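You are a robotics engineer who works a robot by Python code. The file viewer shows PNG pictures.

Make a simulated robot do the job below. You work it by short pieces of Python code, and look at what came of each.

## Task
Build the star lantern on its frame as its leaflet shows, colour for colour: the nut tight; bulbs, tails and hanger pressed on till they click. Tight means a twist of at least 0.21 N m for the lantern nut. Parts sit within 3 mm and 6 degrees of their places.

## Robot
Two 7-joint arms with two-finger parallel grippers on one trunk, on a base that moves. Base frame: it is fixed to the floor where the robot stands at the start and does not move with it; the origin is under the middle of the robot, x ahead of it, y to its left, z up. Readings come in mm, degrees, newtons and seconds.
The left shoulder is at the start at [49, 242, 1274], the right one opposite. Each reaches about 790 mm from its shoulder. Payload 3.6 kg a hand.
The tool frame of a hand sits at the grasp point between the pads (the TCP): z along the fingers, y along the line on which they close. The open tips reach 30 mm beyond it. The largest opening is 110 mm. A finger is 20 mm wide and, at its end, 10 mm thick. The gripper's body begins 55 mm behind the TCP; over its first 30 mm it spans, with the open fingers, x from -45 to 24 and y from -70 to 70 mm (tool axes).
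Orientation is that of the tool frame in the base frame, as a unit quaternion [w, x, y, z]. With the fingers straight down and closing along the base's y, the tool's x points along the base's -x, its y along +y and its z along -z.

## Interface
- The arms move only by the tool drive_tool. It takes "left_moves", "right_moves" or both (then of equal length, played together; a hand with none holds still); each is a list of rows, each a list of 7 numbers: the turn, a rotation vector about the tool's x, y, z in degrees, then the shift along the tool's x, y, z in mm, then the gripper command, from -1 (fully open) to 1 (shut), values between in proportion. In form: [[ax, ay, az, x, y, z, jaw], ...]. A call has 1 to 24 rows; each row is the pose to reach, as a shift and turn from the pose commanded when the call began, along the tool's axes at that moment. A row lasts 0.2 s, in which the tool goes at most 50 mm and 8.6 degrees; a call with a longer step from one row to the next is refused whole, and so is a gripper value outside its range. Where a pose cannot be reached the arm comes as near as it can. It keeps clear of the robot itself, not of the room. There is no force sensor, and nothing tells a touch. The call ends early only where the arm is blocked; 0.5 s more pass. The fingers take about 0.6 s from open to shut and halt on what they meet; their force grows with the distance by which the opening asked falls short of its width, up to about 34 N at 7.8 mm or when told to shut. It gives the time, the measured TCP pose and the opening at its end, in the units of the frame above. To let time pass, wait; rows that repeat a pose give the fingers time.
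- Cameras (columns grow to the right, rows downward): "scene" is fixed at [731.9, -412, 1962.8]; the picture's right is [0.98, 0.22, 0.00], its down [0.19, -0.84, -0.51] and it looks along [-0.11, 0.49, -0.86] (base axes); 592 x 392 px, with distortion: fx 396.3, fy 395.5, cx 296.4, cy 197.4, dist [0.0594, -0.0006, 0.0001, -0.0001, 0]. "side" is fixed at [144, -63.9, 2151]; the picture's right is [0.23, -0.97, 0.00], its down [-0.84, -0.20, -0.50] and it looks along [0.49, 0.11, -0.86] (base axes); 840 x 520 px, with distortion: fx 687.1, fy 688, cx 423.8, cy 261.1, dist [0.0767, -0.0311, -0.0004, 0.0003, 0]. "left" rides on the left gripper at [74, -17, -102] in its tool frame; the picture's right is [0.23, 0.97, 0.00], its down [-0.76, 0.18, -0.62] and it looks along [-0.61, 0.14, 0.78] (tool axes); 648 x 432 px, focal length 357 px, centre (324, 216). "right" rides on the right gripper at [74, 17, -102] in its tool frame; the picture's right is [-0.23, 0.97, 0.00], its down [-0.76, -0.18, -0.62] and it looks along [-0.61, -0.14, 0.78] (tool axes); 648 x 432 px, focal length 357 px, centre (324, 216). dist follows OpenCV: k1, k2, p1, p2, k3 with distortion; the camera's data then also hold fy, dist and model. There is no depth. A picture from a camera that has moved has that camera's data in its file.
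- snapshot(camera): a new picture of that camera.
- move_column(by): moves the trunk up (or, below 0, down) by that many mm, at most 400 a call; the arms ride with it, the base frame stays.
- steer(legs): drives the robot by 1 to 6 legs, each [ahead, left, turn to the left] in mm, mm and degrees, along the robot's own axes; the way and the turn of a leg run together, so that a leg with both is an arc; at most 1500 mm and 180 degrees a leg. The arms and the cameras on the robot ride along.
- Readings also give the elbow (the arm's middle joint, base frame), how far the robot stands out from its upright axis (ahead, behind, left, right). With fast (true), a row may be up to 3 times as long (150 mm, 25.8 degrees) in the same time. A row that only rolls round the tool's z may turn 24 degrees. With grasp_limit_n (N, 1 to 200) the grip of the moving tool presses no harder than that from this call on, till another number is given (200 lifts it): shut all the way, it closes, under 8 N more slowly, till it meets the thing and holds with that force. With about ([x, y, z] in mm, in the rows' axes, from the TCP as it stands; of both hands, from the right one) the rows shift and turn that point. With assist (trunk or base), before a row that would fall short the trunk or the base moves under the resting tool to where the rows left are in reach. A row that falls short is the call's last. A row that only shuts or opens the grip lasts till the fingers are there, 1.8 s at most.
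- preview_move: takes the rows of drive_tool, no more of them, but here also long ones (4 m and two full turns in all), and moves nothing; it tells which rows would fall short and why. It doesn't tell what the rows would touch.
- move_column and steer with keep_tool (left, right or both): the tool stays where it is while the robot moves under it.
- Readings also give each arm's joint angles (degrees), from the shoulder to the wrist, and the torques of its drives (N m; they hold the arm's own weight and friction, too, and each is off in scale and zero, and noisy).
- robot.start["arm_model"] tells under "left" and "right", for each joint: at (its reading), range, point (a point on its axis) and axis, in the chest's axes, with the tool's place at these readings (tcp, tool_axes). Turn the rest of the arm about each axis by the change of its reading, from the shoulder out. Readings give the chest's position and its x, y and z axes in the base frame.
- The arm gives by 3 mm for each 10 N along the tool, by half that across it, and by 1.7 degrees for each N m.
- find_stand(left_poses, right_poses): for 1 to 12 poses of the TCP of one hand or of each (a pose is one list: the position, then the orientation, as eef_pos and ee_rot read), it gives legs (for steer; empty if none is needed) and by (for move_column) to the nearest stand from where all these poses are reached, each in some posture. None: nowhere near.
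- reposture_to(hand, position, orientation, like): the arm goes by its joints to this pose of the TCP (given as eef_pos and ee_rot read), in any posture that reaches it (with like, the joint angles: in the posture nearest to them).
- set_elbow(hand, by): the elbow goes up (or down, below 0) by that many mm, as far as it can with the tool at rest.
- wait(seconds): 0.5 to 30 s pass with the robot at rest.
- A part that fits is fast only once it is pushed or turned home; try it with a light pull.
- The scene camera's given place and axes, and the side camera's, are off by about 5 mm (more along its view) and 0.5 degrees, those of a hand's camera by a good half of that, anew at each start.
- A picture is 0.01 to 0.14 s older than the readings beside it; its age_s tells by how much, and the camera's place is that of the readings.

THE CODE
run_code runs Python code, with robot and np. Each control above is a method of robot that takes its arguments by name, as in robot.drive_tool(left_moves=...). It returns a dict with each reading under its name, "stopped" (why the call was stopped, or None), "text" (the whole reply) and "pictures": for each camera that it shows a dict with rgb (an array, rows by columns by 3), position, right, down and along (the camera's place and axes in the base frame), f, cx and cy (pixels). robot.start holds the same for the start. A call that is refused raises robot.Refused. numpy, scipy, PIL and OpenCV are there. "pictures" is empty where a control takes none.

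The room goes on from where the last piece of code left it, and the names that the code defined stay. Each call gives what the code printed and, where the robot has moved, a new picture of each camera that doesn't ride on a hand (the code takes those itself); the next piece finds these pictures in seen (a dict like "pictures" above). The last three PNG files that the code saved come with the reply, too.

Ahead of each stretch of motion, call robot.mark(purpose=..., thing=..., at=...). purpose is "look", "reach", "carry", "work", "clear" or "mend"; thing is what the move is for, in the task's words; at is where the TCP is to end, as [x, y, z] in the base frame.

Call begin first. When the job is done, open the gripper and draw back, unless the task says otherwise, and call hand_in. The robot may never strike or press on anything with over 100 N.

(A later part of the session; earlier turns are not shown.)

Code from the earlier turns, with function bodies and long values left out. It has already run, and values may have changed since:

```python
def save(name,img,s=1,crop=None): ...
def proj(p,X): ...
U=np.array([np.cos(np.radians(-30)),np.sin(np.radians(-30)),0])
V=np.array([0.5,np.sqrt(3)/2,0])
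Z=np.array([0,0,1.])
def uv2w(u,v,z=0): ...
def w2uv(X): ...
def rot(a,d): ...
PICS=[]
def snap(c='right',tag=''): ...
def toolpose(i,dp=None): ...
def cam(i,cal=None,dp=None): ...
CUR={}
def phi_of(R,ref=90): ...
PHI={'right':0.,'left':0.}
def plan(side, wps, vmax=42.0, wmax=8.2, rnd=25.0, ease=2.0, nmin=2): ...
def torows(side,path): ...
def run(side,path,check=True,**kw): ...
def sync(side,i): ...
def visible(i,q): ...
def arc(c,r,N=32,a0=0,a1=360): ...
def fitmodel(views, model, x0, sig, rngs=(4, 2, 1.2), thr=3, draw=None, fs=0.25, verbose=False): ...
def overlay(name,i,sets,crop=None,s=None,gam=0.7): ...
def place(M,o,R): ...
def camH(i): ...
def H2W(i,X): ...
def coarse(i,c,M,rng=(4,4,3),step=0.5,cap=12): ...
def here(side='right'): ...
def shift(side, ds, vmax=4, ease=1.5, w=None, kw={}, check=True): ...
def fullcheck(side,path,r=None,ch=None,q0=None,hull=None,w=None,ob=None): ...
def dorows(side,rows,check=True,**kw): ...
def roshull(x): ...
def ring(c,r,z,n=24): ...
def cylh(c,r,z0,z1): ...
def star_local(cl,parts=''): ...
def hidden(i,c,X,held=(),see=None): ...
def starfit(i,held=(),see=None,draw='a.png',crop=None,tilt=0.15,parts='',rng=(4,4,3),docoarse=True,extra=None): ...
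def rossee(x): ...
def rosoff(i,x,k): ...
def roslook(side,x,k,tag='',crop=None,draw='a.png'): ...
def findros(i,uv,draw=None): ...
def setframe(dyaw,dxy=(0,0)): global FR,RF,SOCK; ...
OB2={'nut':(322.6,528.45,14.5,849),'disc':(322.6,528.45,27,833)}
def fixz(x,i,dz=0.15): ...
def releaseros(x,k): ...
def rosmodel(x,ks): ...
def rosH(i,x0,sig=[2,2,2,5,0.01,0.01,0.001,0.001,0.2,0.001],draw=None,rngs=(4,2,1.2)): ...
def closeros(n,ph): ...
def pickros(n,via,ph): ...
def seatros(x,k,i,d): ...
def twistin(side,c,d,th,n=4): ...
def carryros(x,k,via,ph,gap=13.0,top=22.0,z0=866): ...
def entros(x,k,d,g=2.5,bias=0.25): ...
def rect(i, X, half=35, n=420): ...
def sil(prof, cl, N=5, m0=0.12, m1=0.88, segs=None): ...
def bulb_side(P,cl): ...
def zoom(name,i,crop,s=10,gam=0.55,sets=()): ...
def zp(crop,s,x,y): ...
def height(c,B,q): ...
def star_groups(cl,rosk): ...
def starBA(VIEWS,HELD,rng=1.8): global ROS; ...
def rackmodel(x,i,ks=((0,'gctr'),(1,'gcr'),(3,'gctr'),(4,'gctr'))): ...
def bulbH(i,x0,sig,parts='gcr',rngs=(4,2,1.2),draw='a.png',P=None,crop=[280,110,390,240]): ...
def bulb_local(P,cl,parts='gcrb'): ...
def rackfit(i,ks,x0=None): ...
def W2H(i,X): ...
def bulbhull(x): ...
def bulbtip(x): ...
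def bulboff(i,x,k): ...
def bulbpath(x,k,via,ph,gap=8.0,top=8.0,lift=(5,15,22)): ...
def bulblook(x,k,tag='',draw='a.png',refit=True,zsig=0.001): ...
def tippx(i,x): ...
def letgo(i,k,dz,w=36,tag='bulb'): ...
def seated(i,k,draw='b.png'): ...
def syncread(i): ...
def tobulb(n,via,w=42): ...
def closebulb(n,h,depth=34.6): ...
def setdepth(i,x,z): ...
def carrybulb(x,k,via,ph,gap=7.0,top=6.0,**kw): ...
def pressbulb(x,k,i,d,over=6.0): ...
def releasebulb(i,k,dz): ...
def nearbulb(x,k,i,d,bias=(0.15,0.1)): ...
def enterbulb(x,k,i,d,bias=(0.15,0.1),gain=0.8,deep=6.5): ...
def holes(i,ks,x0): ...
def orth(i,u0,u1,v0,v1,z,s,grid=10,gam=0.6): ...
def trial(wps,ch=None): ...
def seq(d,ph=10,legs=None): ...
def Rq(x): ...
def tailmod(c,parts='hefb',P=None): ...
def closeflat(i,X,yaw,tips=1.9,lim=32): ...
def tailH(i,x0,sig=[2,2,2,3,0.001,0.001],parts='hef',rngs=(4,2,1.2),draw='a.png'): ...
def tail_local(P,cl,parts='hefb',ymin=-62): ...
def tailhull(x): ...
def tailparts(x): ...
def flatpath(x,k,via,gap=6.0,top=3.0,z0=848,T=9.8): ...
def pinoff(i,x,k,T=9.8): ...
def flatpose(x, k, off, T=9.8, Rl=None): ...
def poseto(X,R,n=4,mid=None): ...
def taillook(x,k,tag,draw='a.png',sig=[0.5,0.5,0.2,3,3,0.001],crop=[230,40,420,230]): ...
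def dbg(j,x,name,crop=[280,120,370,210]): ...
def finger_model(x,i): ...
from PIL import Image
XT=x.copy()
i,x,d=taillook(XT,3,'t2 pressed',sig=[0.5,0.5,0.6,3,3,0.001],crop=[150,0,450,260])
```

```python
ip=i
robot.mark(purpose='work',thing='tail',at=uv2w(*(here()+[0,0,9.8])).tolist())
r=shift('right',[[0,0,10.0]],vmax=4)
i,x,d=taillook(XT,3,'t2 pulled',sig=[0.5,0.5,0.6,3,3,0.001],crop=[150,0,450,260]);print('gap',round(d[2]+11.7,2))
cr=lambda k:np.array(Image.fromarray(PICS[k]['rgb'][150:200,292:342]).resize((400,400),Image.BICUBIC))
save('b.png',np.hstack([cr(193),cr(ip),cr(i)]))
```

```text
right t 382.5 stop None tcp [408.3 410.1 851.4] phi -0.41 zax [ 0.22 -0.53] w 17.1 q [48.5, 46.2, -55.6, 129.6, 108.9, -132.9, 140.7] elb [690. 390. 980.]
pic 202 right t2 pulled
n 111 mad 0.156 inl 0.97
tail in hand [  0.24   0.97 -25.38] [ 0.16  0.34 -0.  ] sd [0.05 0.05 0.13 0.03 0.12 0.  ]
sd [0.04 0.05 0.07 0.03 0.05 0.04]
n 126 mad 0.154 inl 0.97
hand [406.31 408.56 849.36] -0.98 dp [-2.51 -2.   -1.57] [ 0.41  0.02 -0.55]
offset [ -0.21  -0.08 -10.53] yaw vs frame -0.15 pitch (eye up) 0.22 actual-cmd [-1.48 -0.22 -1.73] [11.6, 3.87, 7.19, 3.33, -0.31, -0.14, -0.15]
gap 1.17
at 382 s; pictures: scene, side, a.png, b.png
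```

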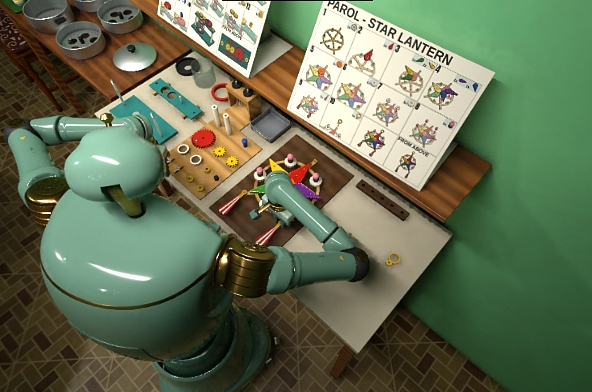

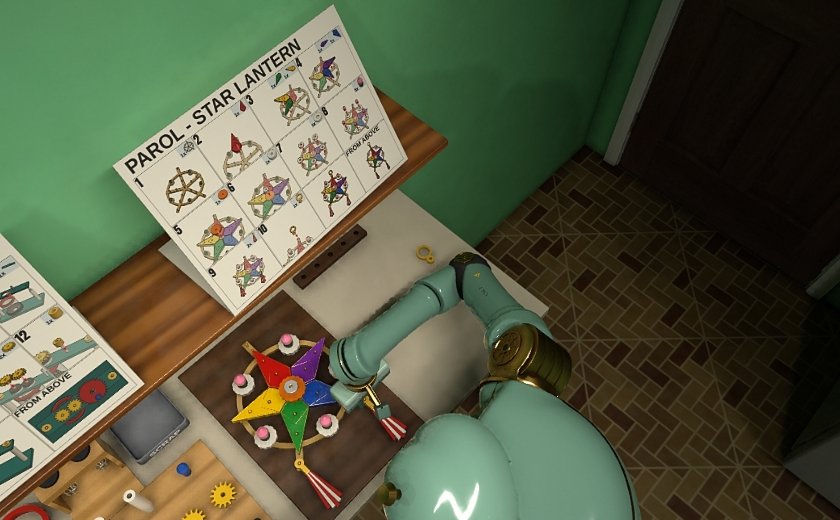

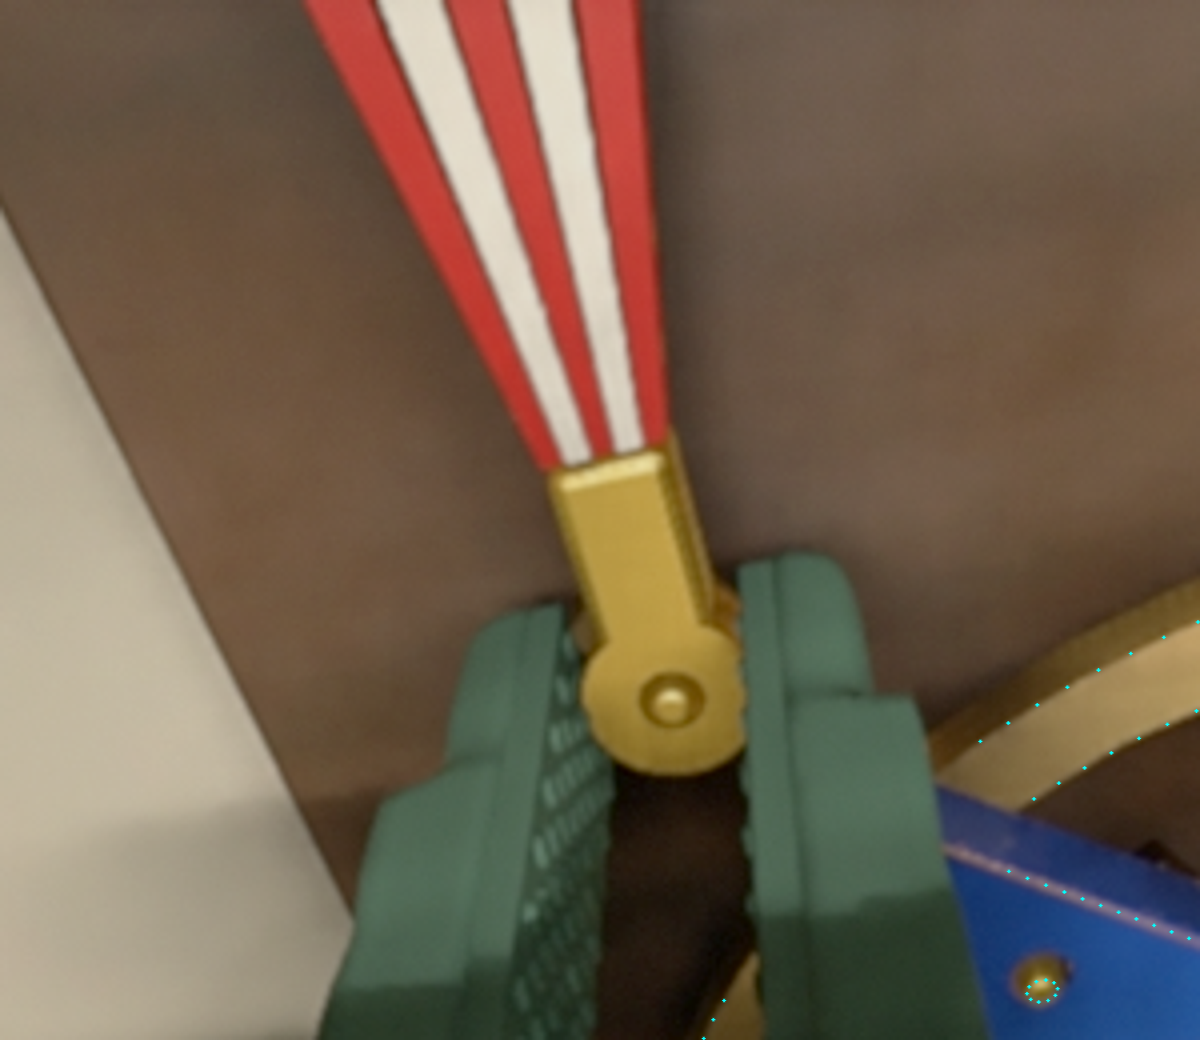

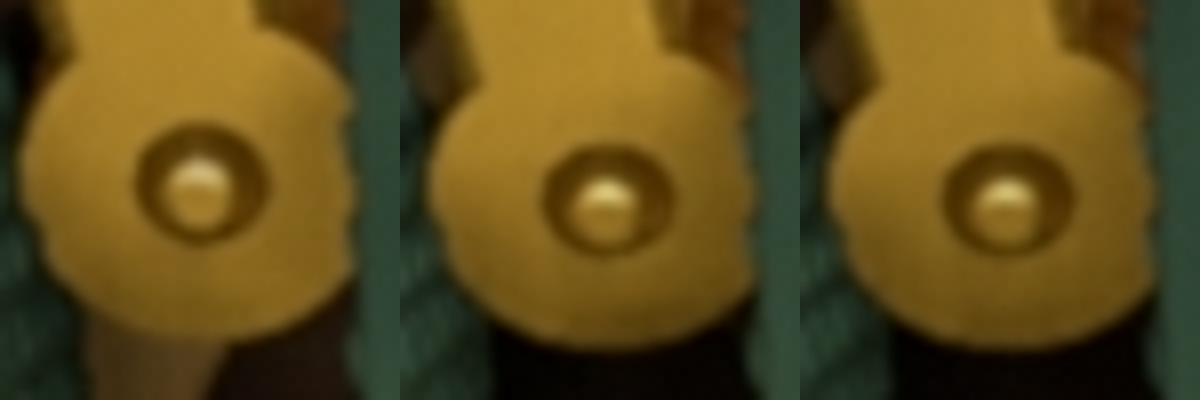

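```python
r=letgo(202,3,-2.6,w=25,tag='tail')
p=snap('right','t2 released');i=len(PICS)-1
starfit(i,tailparts(XT),None,crop=[150,0,450,260],draw='a.png')
print(w2uv(toolpose(i)[0]-CUR['right'][0]).round(2))
zoom('b.png',172,[160,155,260,265],s=10)
zoom('c.png',173,[160,155,260,265],s=10)
```

```text
right t 383.6 stop None tcp [407.6 409.4 849.3] phi -0.41 zax [ 0.08 -0.31] w 24.9 q [47.7, 46.3, -55.2, 129.7, 107.8, -132.4, 140.0] elb [689. 384. 979.]
pic 203 right t2 released
sd [0.04 0.05 0.07 0.03 0.05 0.04]
n 130 mad 0.154 inl 0.96
hand [406.57 408.75 849.98] -1.0 dp [-1.81 -1.21  0.56] [ 0.13 -0.21 -0.58]
[-1.21 -0.04  1.5 ]
at 384 s; pictures: scene, side, a.png, b.png, c.png
```

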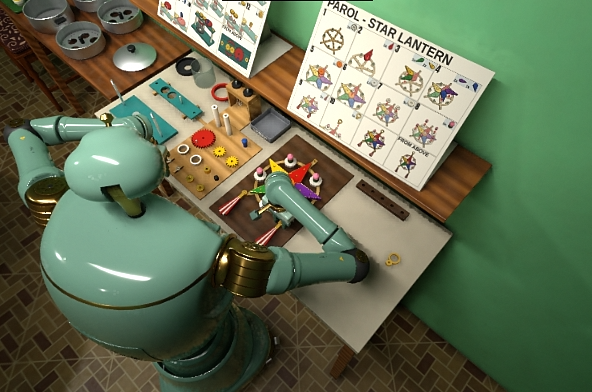

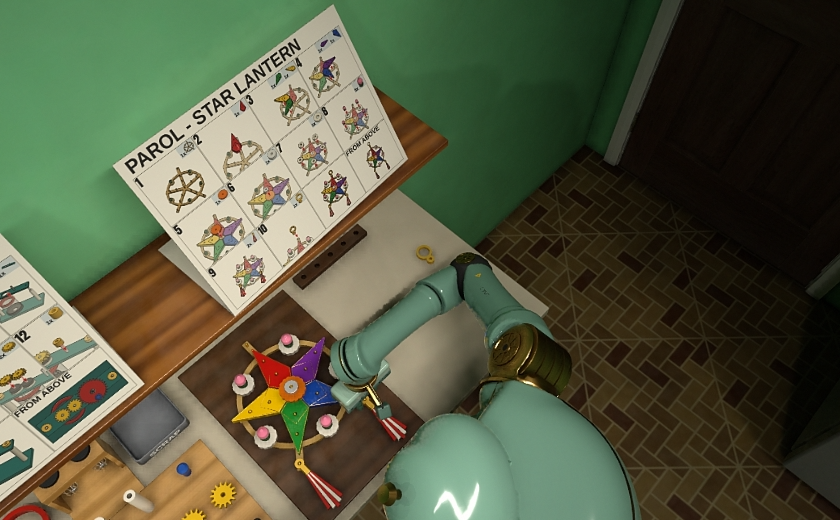

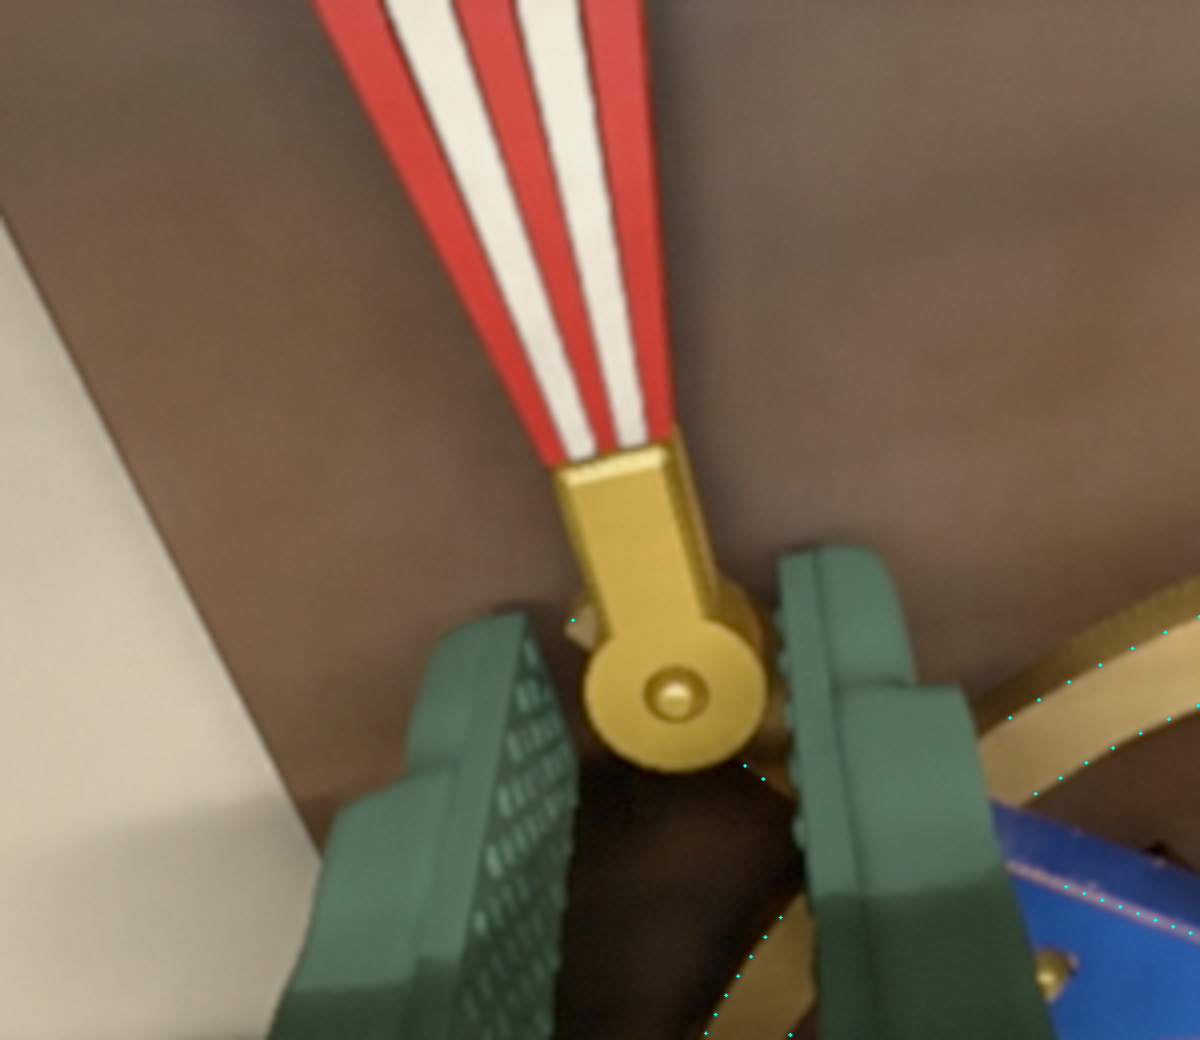

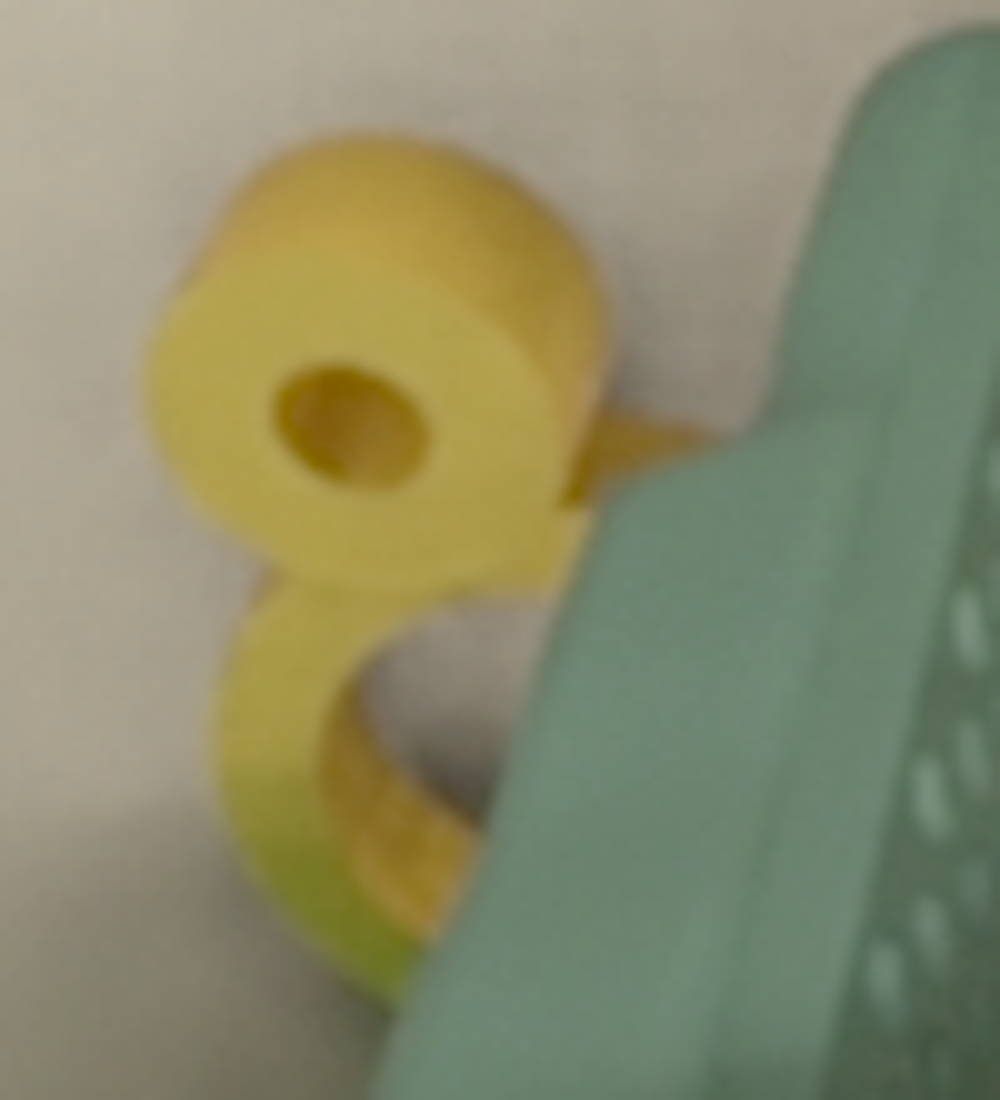

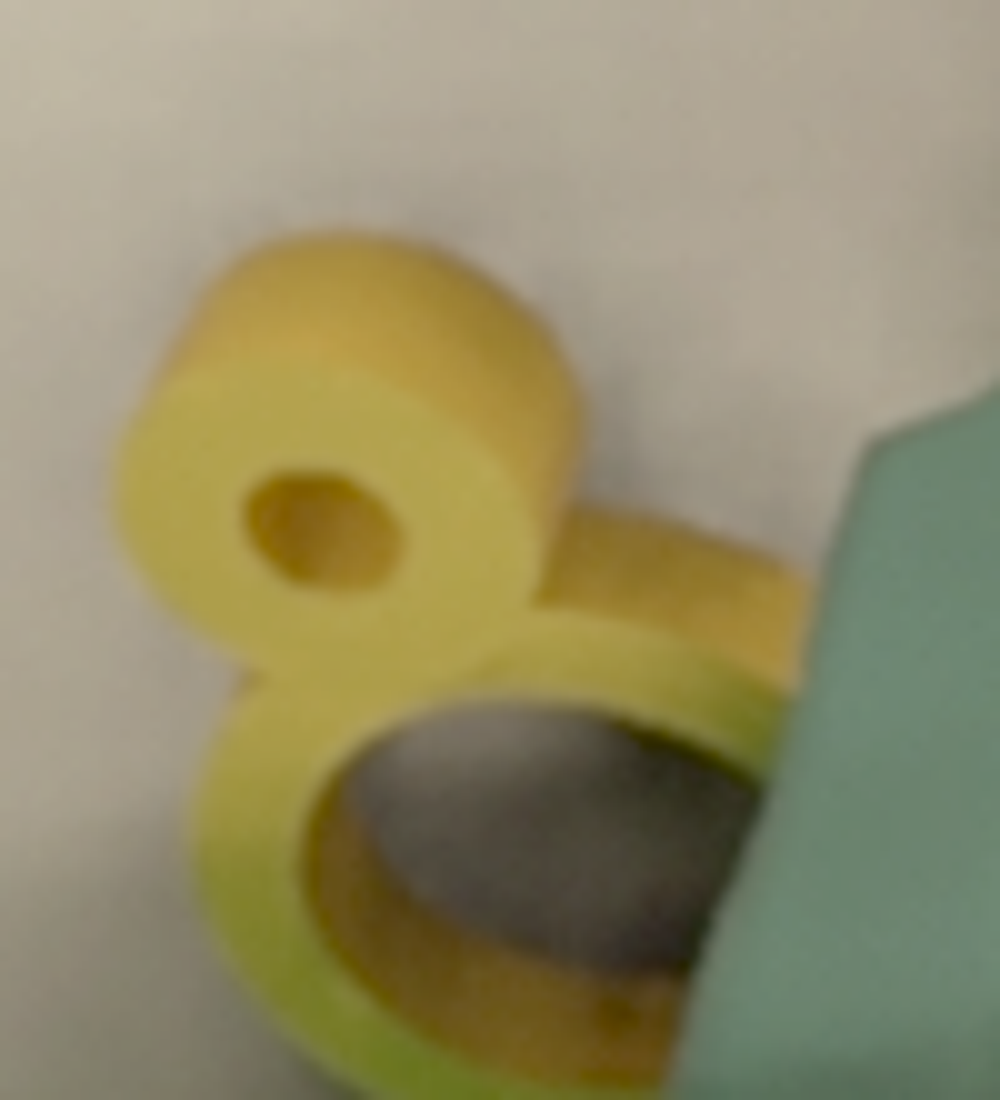

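```python
def I(x): return x if hasattr(x,'save') else Image.fromarray(x)
a=orth(173,715,780,520,595,806.6,12,grid=10);b=orth(172,715,780,520,595,806.6,12,grid=10)
I(np.hstack([a,b])).save('a.png')
```

```text
at 384 s; pictures: a.png
```

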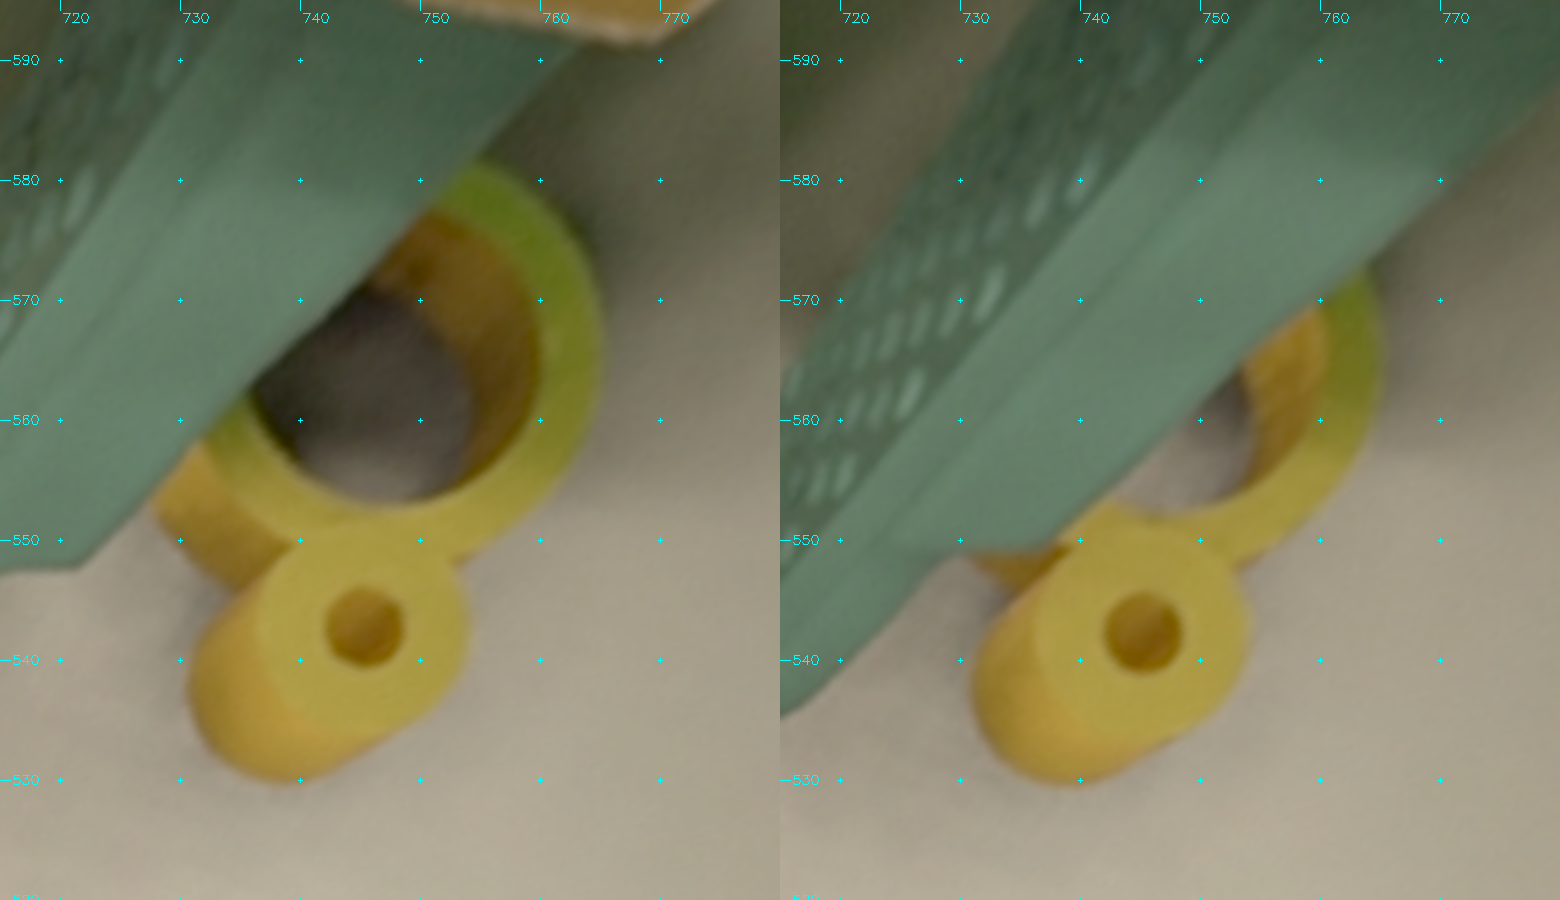

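```python
def hang_local(P,cl,parts='hebio'):
    re,rh,T,D,ro,ri=P;a0=np.degrees(np.arctan2(cl[1],cl[0]));M=[]
    if 'h' in parts: M.append((*arc([0,0,0],rh,20,0,360),'edge',None))
    if 'e' in parts: M.append((*arc([0,0,0],re,26,150,390),'edge',None))
    if 'b' in parts: M.append((*arc([0,0,-T],re,16,a0-65,a0+65),'edge',None))
    if 'i' in parts: M.append((*arc([0,D,0],ri,44,0,360),'edge',None))
    if 'o' in parts: M.append((*arc([0,D,0],ro,44,-60,240),'edge',None))
    return M
def hangmod(c,parts='hebio',P=None):
    def mod(x,i):
        cc=c if c is not None else cam(i)
        R=Rq(x);return place(hang_local(x[6:] if P is None else P,R.T@(cc['position']-x[:3]),parts),x[:3],R)
    return mod
x0=np.r_[uv2w(745.3,542.6,806.6),-6,0,0,9.05,3.33,10,22.8,17.5,12.4]
x,sd=fitmodel([(173,cam(173))],hangmod(None),x0,[1,1,0.01,3,0.001,0.001,0.3,0.2,0.5,1,1,1],rngs=(2.5,1.5,1.2),verbose=True,thr=1.2)
print(w2uv(x[:3]).round(2),x[3:].round(2),sd.round(2));HP=x[6:].copy();XHw=x[:6].copy()
q=proj(cam(173),np.vstack([m[0] for m in hangmod(None)(x,173)]));ok=visible(173,q)
overlay('a.png',173,[(q[ok],(0,255,255)),(q[~ok],(255,0,255))],crop=[160,165,270,275],s=9)
ph=x[3];e=np.array([-np.sin(np.radians(ph)),np.cos(np.radians(ph))]);g=w2uv(x[:3])[:2]-6.0*e;print(g)
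sync('right',203)
c=here()
wps=[(c[0],c[1],876,PHI['right'],25),(560,465,870,-3,38),(g[0]-1,g[1]-2,856,ph,38),(g[0],g[1],837,ph,38)]
path=plan('right',wps,vmax=44,rnd=14,ease=3.5)
o,cl,mg=fullcheck('right',path,ob=OB2)
print([w2uv(a[0]).round().tolist() for a in path])
```

```text
n 103 mad 0.162 inl 0.94
[745.27 542.69 806.6 ] [-5.79  0.   -0.    8.91  3.34  9.83 22.95 17.65 12.58] [0.02 0.02 0.01 0.15 0.   0.   0.03 0.02 0.06 0.05 0.06 0.05]
[744.66318736 536.72132445]
sync: actual-assumed [-1.21 -0.04  1.5 ] [-0.08 -0.23 -0.36]
shelf clearance wrist/forearm/elbow [ 36.  46. 148.] joint margins [79. 47. 91. 11. 50. 30. 28.] elbow z min 985 end [ 14.  97. -35.  99. 111. -69.  53.] [ 836.  307. 1176.]
rows 13 [('hanger', 8.2, 'hand', 12), ('tpin3', 9.6, 'hand', 0), ('pin3_89', 34.8, 'hand', 0), ('sock3', 44.6, 'hand', 3), ('sock2', 45.7, 'hand', 0), ('pin3_49', 71.2, 'hand', 0)]
[[407.0, 409.0, 856.0], [410.0, 410.0, 873.0], [438.0, 420.0, 875.0], [475.0, 434.0, 873.0], [514.0, 448.0, 872.0], [554.0, 463.0, 870.0], [593.0, 477.0, 868.0], [632.0, 492.0, 865.0], [671.0, 507.0, 862.0], [708.0, 521.0, 859.0], [736.0, 532.0, 856.0], [744.0, 536.0, 843.0], [745.0, 537.0, 837.0]]
at 384 s; pictures: a.png
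```

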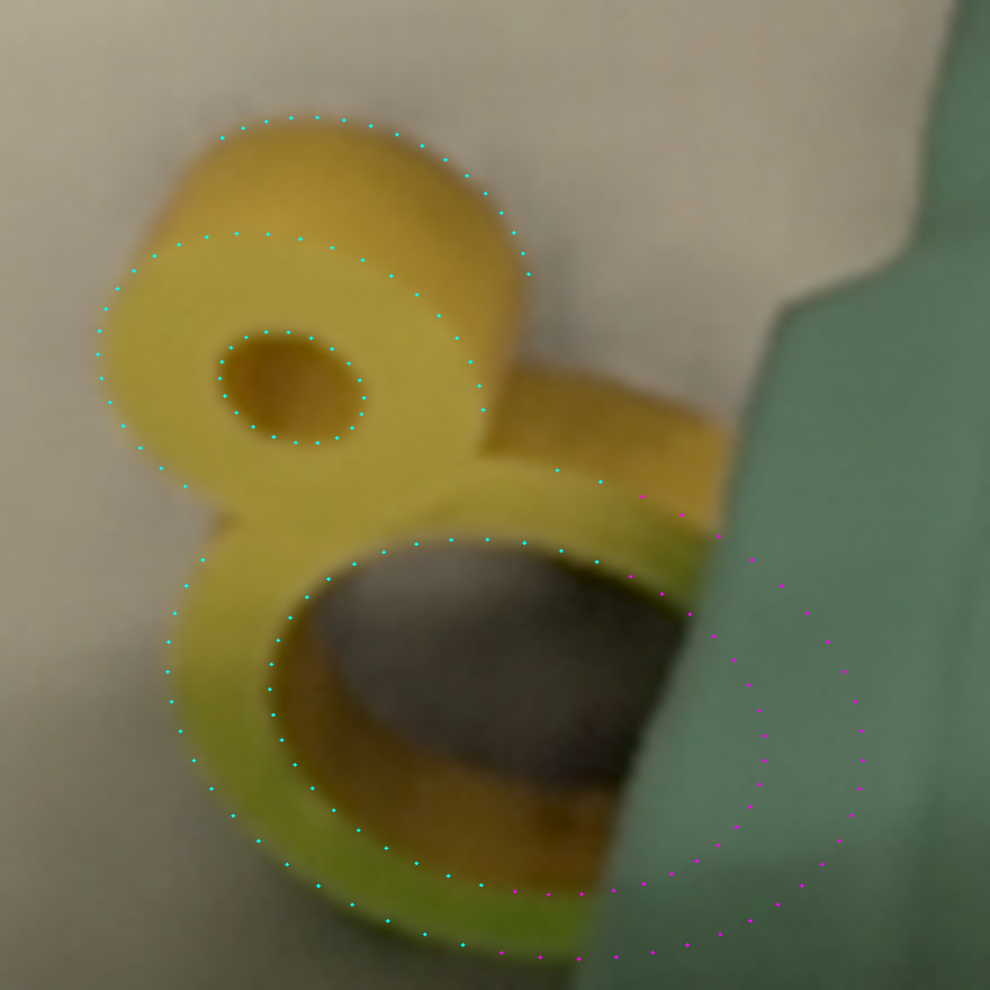

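```python
robot.mark(purpose='reach',thing='hanger',at=path[-1][0].tolist())
r=run('right',path)
p=snap('right','at hanger');i=len(PICS)-1
xx,R=toolpose(i);print(w2uv(xx).round(2),phi_of(R),w2uv(xx-CUR['right'][0]).round(2))
def hangH(i,x0,sig=[2,2,2,3,0.001,0.001],parts='hebio',rngs=(4,2,1.2),draw='a.png',co=False):
    c=camH(i);mod=hangmod(c,parts,HP);x0=np.array(x0,float)
    if co:
        d,sc=coarse(i,c,mod(x0,i),rng=(6,6,1));x0[:3]+=d
    x,sd=fitmodel([(i,c)],mod,x0,sig,rngs=rngs,verbose=True,thr=1.2)
    q=proj(c,np.vstack([m[0] for m in mod(x,i)]));ok=visible(i,q)
    if draw: overlay(draw,i,[(q[ok],(0,255,255)),(q[~ok],(255,0,255))],crop=[240,120,400,290],s=6)
    print('hanger in hand',w2uv(x[:3]).round(2),x[3:].round(2),'sd',sd.round(2));return x
x0=np.r_[W2H(i,XHw[:3])[0],XHw[3]-phi_of(R),0,0]
x=hangH(i,x0,[3,3,0.7,3,0.3,0.3],rngs=(3,2,1.2),co=True)
print(w2uv(H2W(i,x[:3])[0]).round(2),x[3]+phi_of(R))
```

```text
right t 386.5 stop None tcp [744.5 543.3 834.2] phi -5.23 zax [-0.22 -0.13] w 38.1 q [11.1, 95.6, -30.7, 97.4, 112.0, -70.5, 52.3] elb [ 836.  310. 1170.]
pic 204 right at hanger
[745.03 543.57 834.42] -5.221252505381784 [ 0.37  6.85 -2.58]
n 149 mad 0.273 inl 0.97
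hanger in hand [ -0.34  -1.14 -27.73] [-3.37  0.28 -0.49] sd [0.08 0.08 0.22 0.1  0.17 0.23]
[744.51 542.37 806.69] -8.5957134554288
at 387 s; pictures: scene, side, a.png
```

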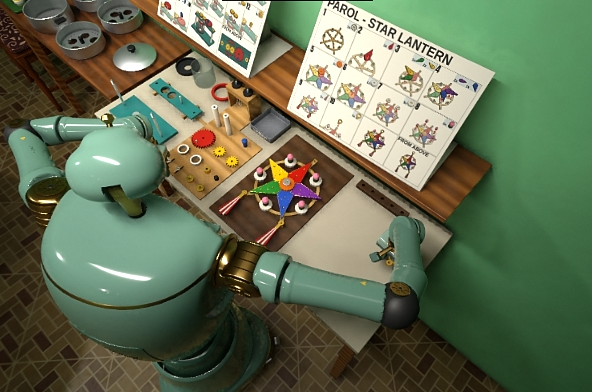

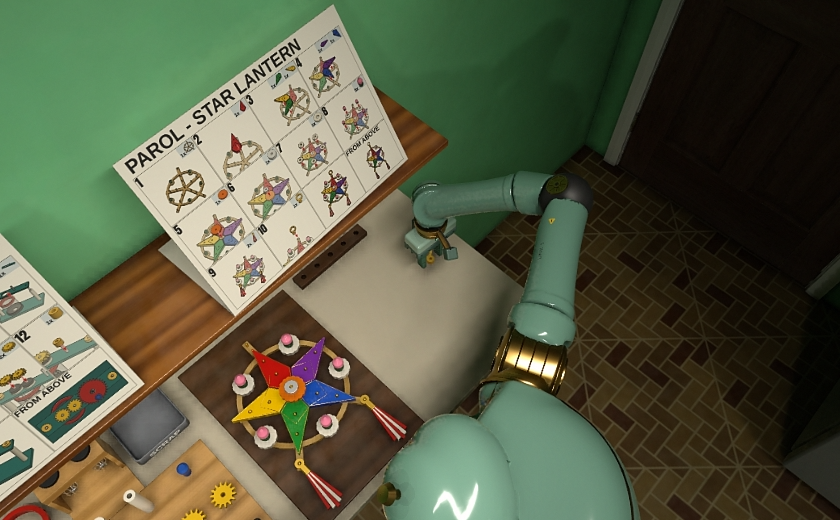

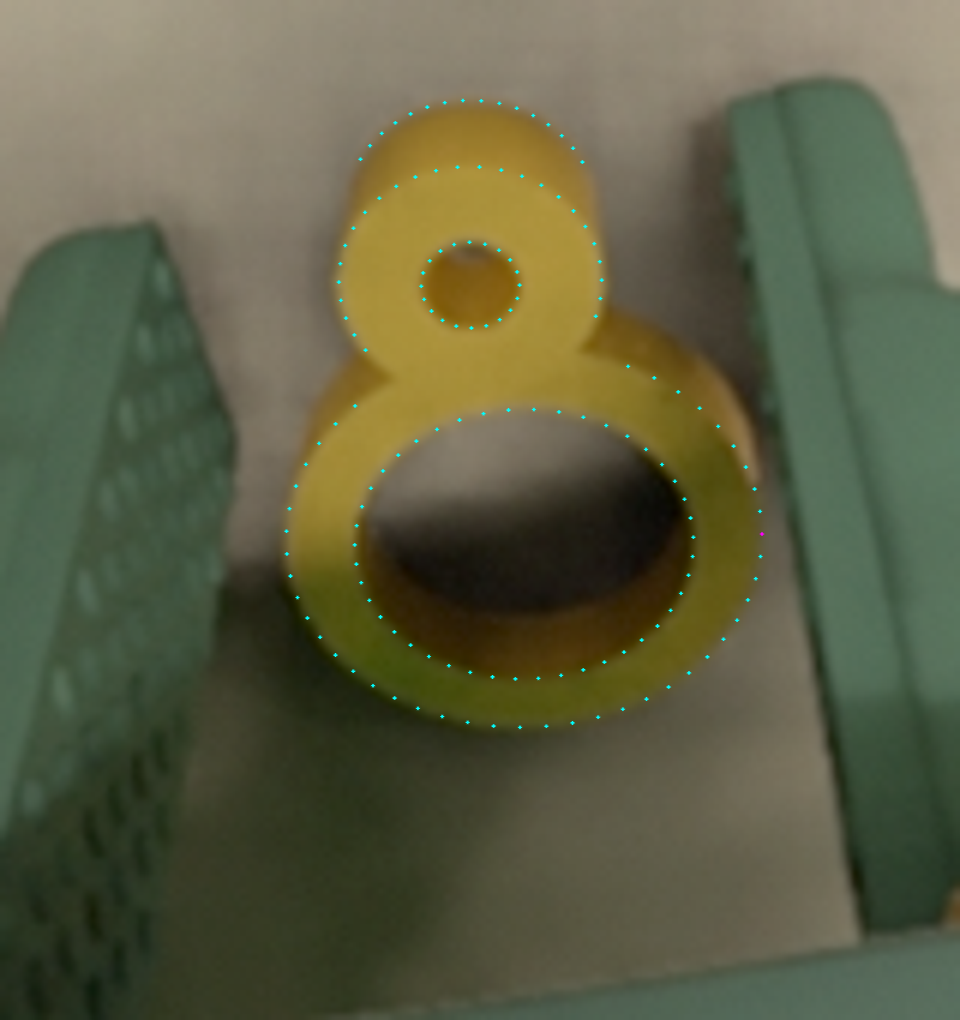

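```python
c=camH(i)
xf,sd=fitmodel([(i,c)],hangmod(c),np.r_[x,HP],[1,1,0.3,3,0.2,0.2,0.3,0.2,0.3,1,1,1],rngs=(1.5,1.2),verbose=True,thr=1.2)
print(w2uv(xf[:3]).round(2),xf[3:].round(2));HP=xf[6:].copy();x=xf[:6].copy()
Xw=H2W(i,x[:3])[0];yaw=x[3]+phi_of(R);G=Xw-4.5*(rot(Z,yaw)@V)-0.3*(rot(Z,yaw)@U);G[2]=Xw[2]+25.6
R0=CUR['right'][1];dw=G-xx;d=R0.T@dw;dphi=yaw-phi_of(R);print(w2uv(dw).round(2),dphi)
robot.mark(purpose='reach',thing='hanger',at=G.tolist())
r=dorows('right',[[0,0,-dphi*f,*(d*f),1-ww/55] for f,ww in((0.5,35),(1,29))],grasp_limit_n=32)
p=snap('right','at hanger 2');i=len(PICS)-1
xx,R=toolpose(i);print(w2uv(xx).round(2),phi_of(R),w2uv(xx-CUR['right'][0]).round(2))
x0=np.r_[W2H(i,Xw)[0],yaw-phi_of(R),0,0]
x=hangH(i,x0,[3,3,0.7,3,0.3,0.3],rngs=(3,2,1.2),co=True)
print(w2uv(H2W(i,x[:3])[0]).round(2),x[3]+phi_of(R))
```

```text
n 150 mad 0.152 inl 0.99
[ -0.34  -1.07 -27.74] [-3.37  0.44 -0.52  9.06  3.35  9.57 22.81 17.63 12.57]
[-1.49 -5.53 -2.13] -3.366593609303166
right t 387.2 stop None tcp [743.3 536.  833.5] phi -8.46 zax [-0.19 -0.28] w 28.9 q [10.6, 97.1, -32.1, 99.1, 111.6, -67.9, 55.7] elb [ 837.  308. 1176.]
pic 205 right at hanger 2
[744.15 536.09 833.12] -8.47149798837988 [ 0.97  4.9  -1.75]
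n 120 mad 0.155 inl 0.98
hanger in hand [  0.05   5.51 -25.81] [ 0.2  -0.01 -0.12] sd [0.06 0.06 0.13 0.07 0.09 0.13]
[744.95 541.41 807.29] -8.26693270532508
at 387 s; pictures: scene, side, a.png
```

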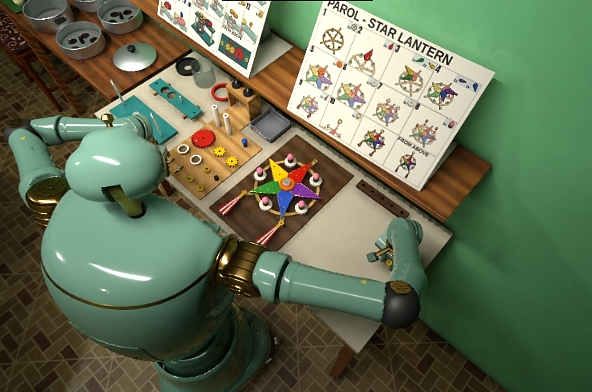

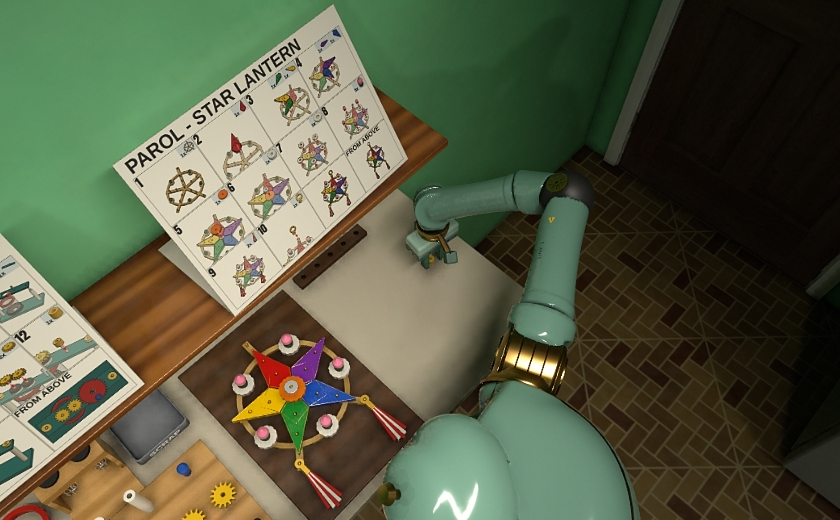

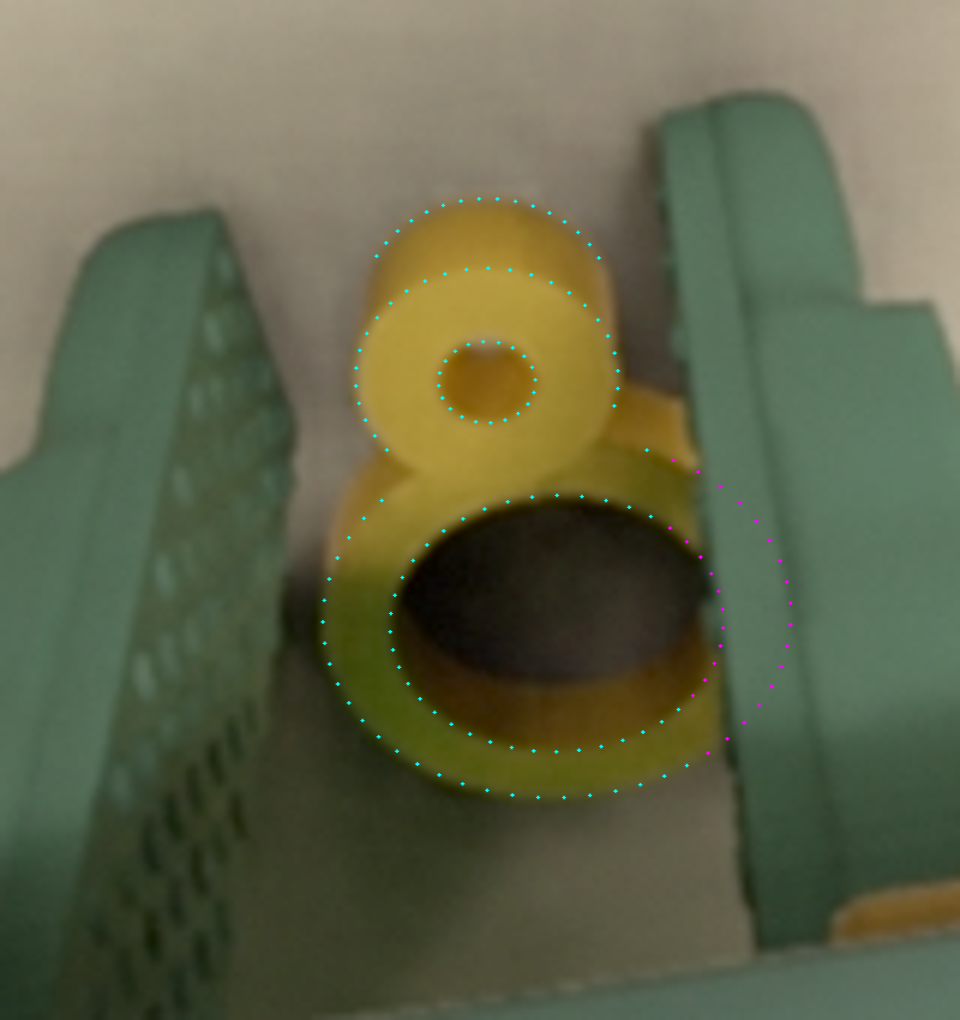

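```python
R0=CUR['right'][1];dw=1.3*(rot(Z,yaw)@V)-0.4*Z;d=R0.T@dw
r=dorows('right',[[0,0,0,*d,1-25/55],[0,0,0,*d,1.0],[0,0,0,*d,1.0]],grasp_limit_n=32)
p=snap('right','grip hanger');i=len(PICS)-1
xx,R=toolpose(i);print(w2uv(xx).round(2),phi_of(R),w2uv(xx-CUR['right'][0]).round(2))
x0=np.r_[uv2w(0.3,4.3,-25.5),0.2,0,0]
x=hangH(i,x0,[3,3,0.7,3,0.5,0.5],rngs=(3,2,1.2),co=True)
print(w2uv(H2W(i,x[:3])[0]).round(2),x[3]+phi_of(R))
```

```text
right t 388.1 stop None tcp [743.3 536.2 833.1] phi -8.46 zax [-0.03 -0.25] w 16.6 q [10.6, 96.9, -32.0, 98.9, 111.6, -68.2, 55.7] elb [ 835.  306. 1174.]
pic 206 right grip hanger
[744.13 536.33 832.74] -8.457671959297059 [ 0.76  3.86 -1.73]
n 60 mad 0.149 inl 1.0
hanger in hand [  0.23   5.3  -25.3 ] [0.42 0.25 0.05] sd [0.08 0.08 0.19 0.12 0.12 0.23]
[745.12 541.41 807.41] -8.035913064763568
at 388 s; pictures: scene, side, a.png
```

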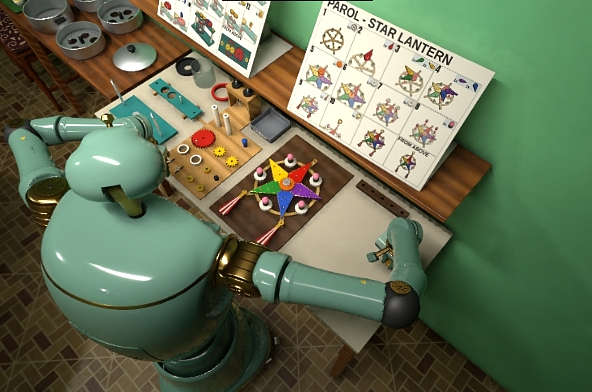

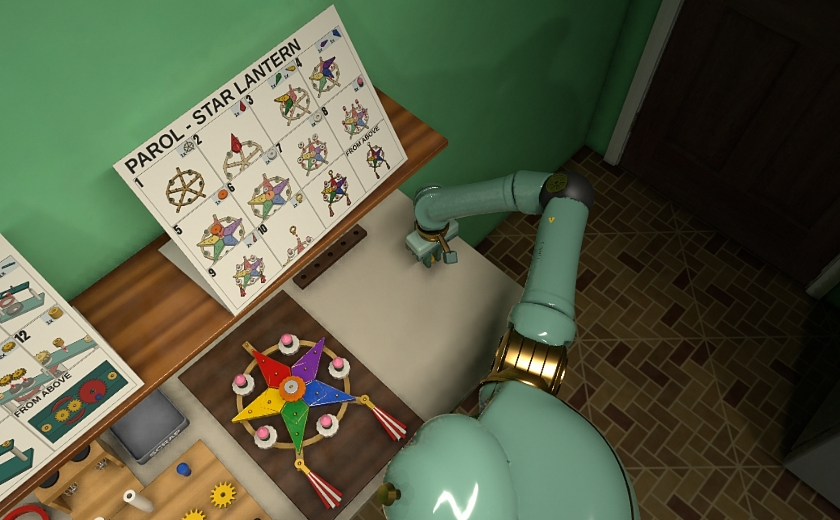

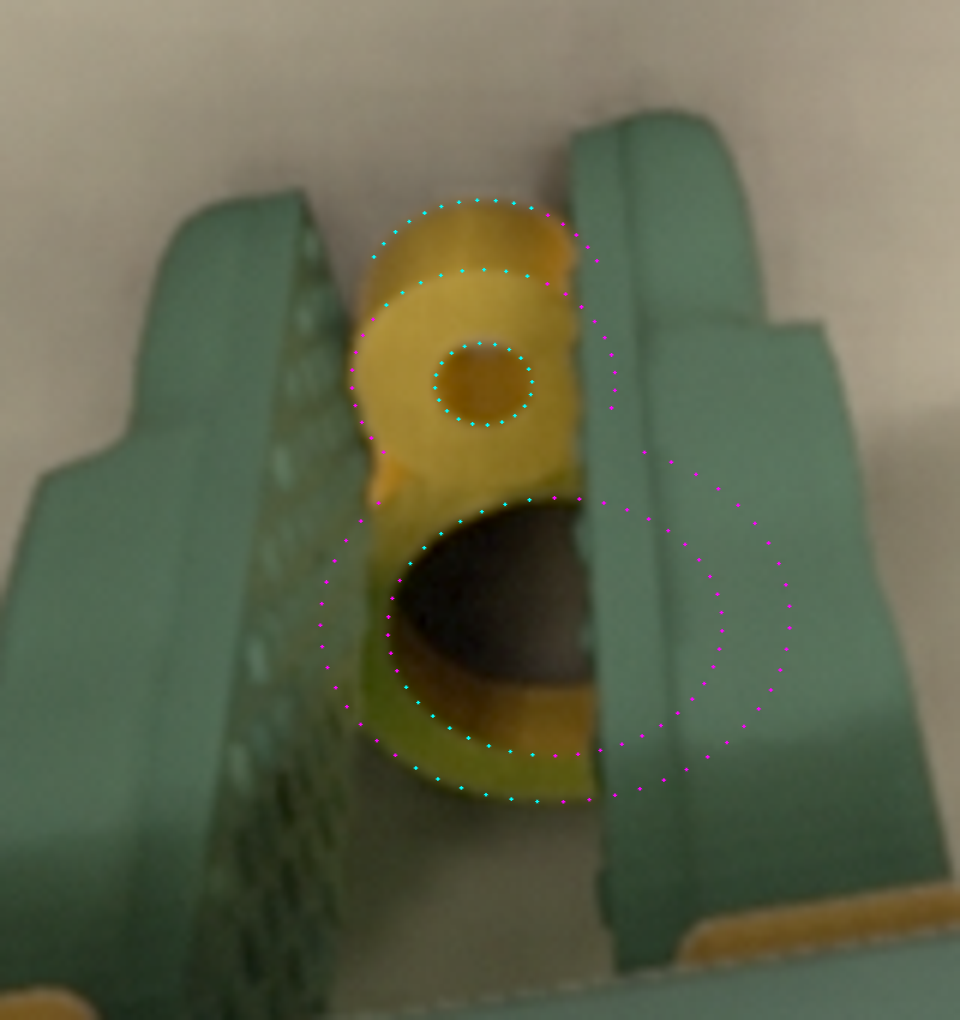

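```python
XG=x.copy()
def hangparts(x):
    R=Rq(x);cyl=lambda c,r:np.vstack([x[:3]+np.c_[c[0]+r*np.cos(np.linspace(0,2*np.pi,16,endpoint=False)),c[1]+r*np.sin(np.linspace(0,2*np.pi,16,endpoint=False)),np.full(16,z)]@R.T for z in(0,-10)])
    return [cyl((0,0),9.1),cyl((0,HP[3]),17.7)]
OB3={k:v for k,v in OB2.items() if k!='hanger'}
path,t=flatpath(XG,0,[(560,640,864),(440,668,866)],gap=6.0,top=2.0,z0=854)
o,cl,mg=fullcheck('right',path,hull=np.vstack(hangparts(XG)),w=17,ob=OB3)
print([w2uv(a[0]).round().tolist() for a in path],t)
print([(q.round().tolist(),E.round().tolist()) for q,E in o[::3]])
pv=robot.preview_move(right_moves=torows('right',path));print(pv['text'])
```

```text
shelf clearance wrist/forearm/elbow [19. 34. 89.] joint margins [ 77.  39. 103.  44.  51.  36.  83.] elbow z min 1008 end [  73.   16.  -44.   51.   88. -122.   87.] [ 508.  452. 1030.]
rows 15 [('tpin0', 6.3, 'hand', 14), ('sock4', 35.8, 'hand', 12), ('pin0_89', 39.6, 'hand', 13), ('sock0', 47.3, 'hand', 14), ('pin0_49', 78.7, 'hand', 13), ('pin4_89', 99.6, 'hand', 10)]
[[743.0, 532.0, 842.0], [730.0, 540.0, 855.0], [700.0, 558.0, 856.0], [668.0, 577.0, 858.0], [635.0, 596.0, 860.0], [603.0, 615.0, 862.0], [571.0, 634.0, 863.0], [536.0, 646.0, 864.0], [499.0, 654.0, 865.0], [463.0, 663.0, 866.0], [426.0, 668.0, 866.0], [388.0, 668.0, 867.0], [353.0, 669.0, 867.0], [330.0, 669.0, 868.0], [324.0, 669.0, 866.0]] [323.96813392 668.84859446 865.79783024]
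[([11.0, 98.0, -32.0, 100.0, 112.0, -68.0, 56.0], [835.0, 309.0, 1183.0]), ([26.0, 73.0, -20.0, 97.0, 107.0, -107.0, 75.0], [809.0, 330.0, 1064.0]), ([50.0, 53.0, -32.0, 85.0, 105.0, -125.0, 82.0], [723.0, 395.0, 1015.0]), ([62.0, 36.0, -39.0, 73.0, 99.0, -128.0, 88.0], [630.0, 436.0, 1009.0]), ([70.0, 20.0, -43.0, 57.0, 91.0, -125.0, 89.0], [535.0, 451.0, 1023.0])]
every row is in reach
at 388 s; pictures: scene, side
```

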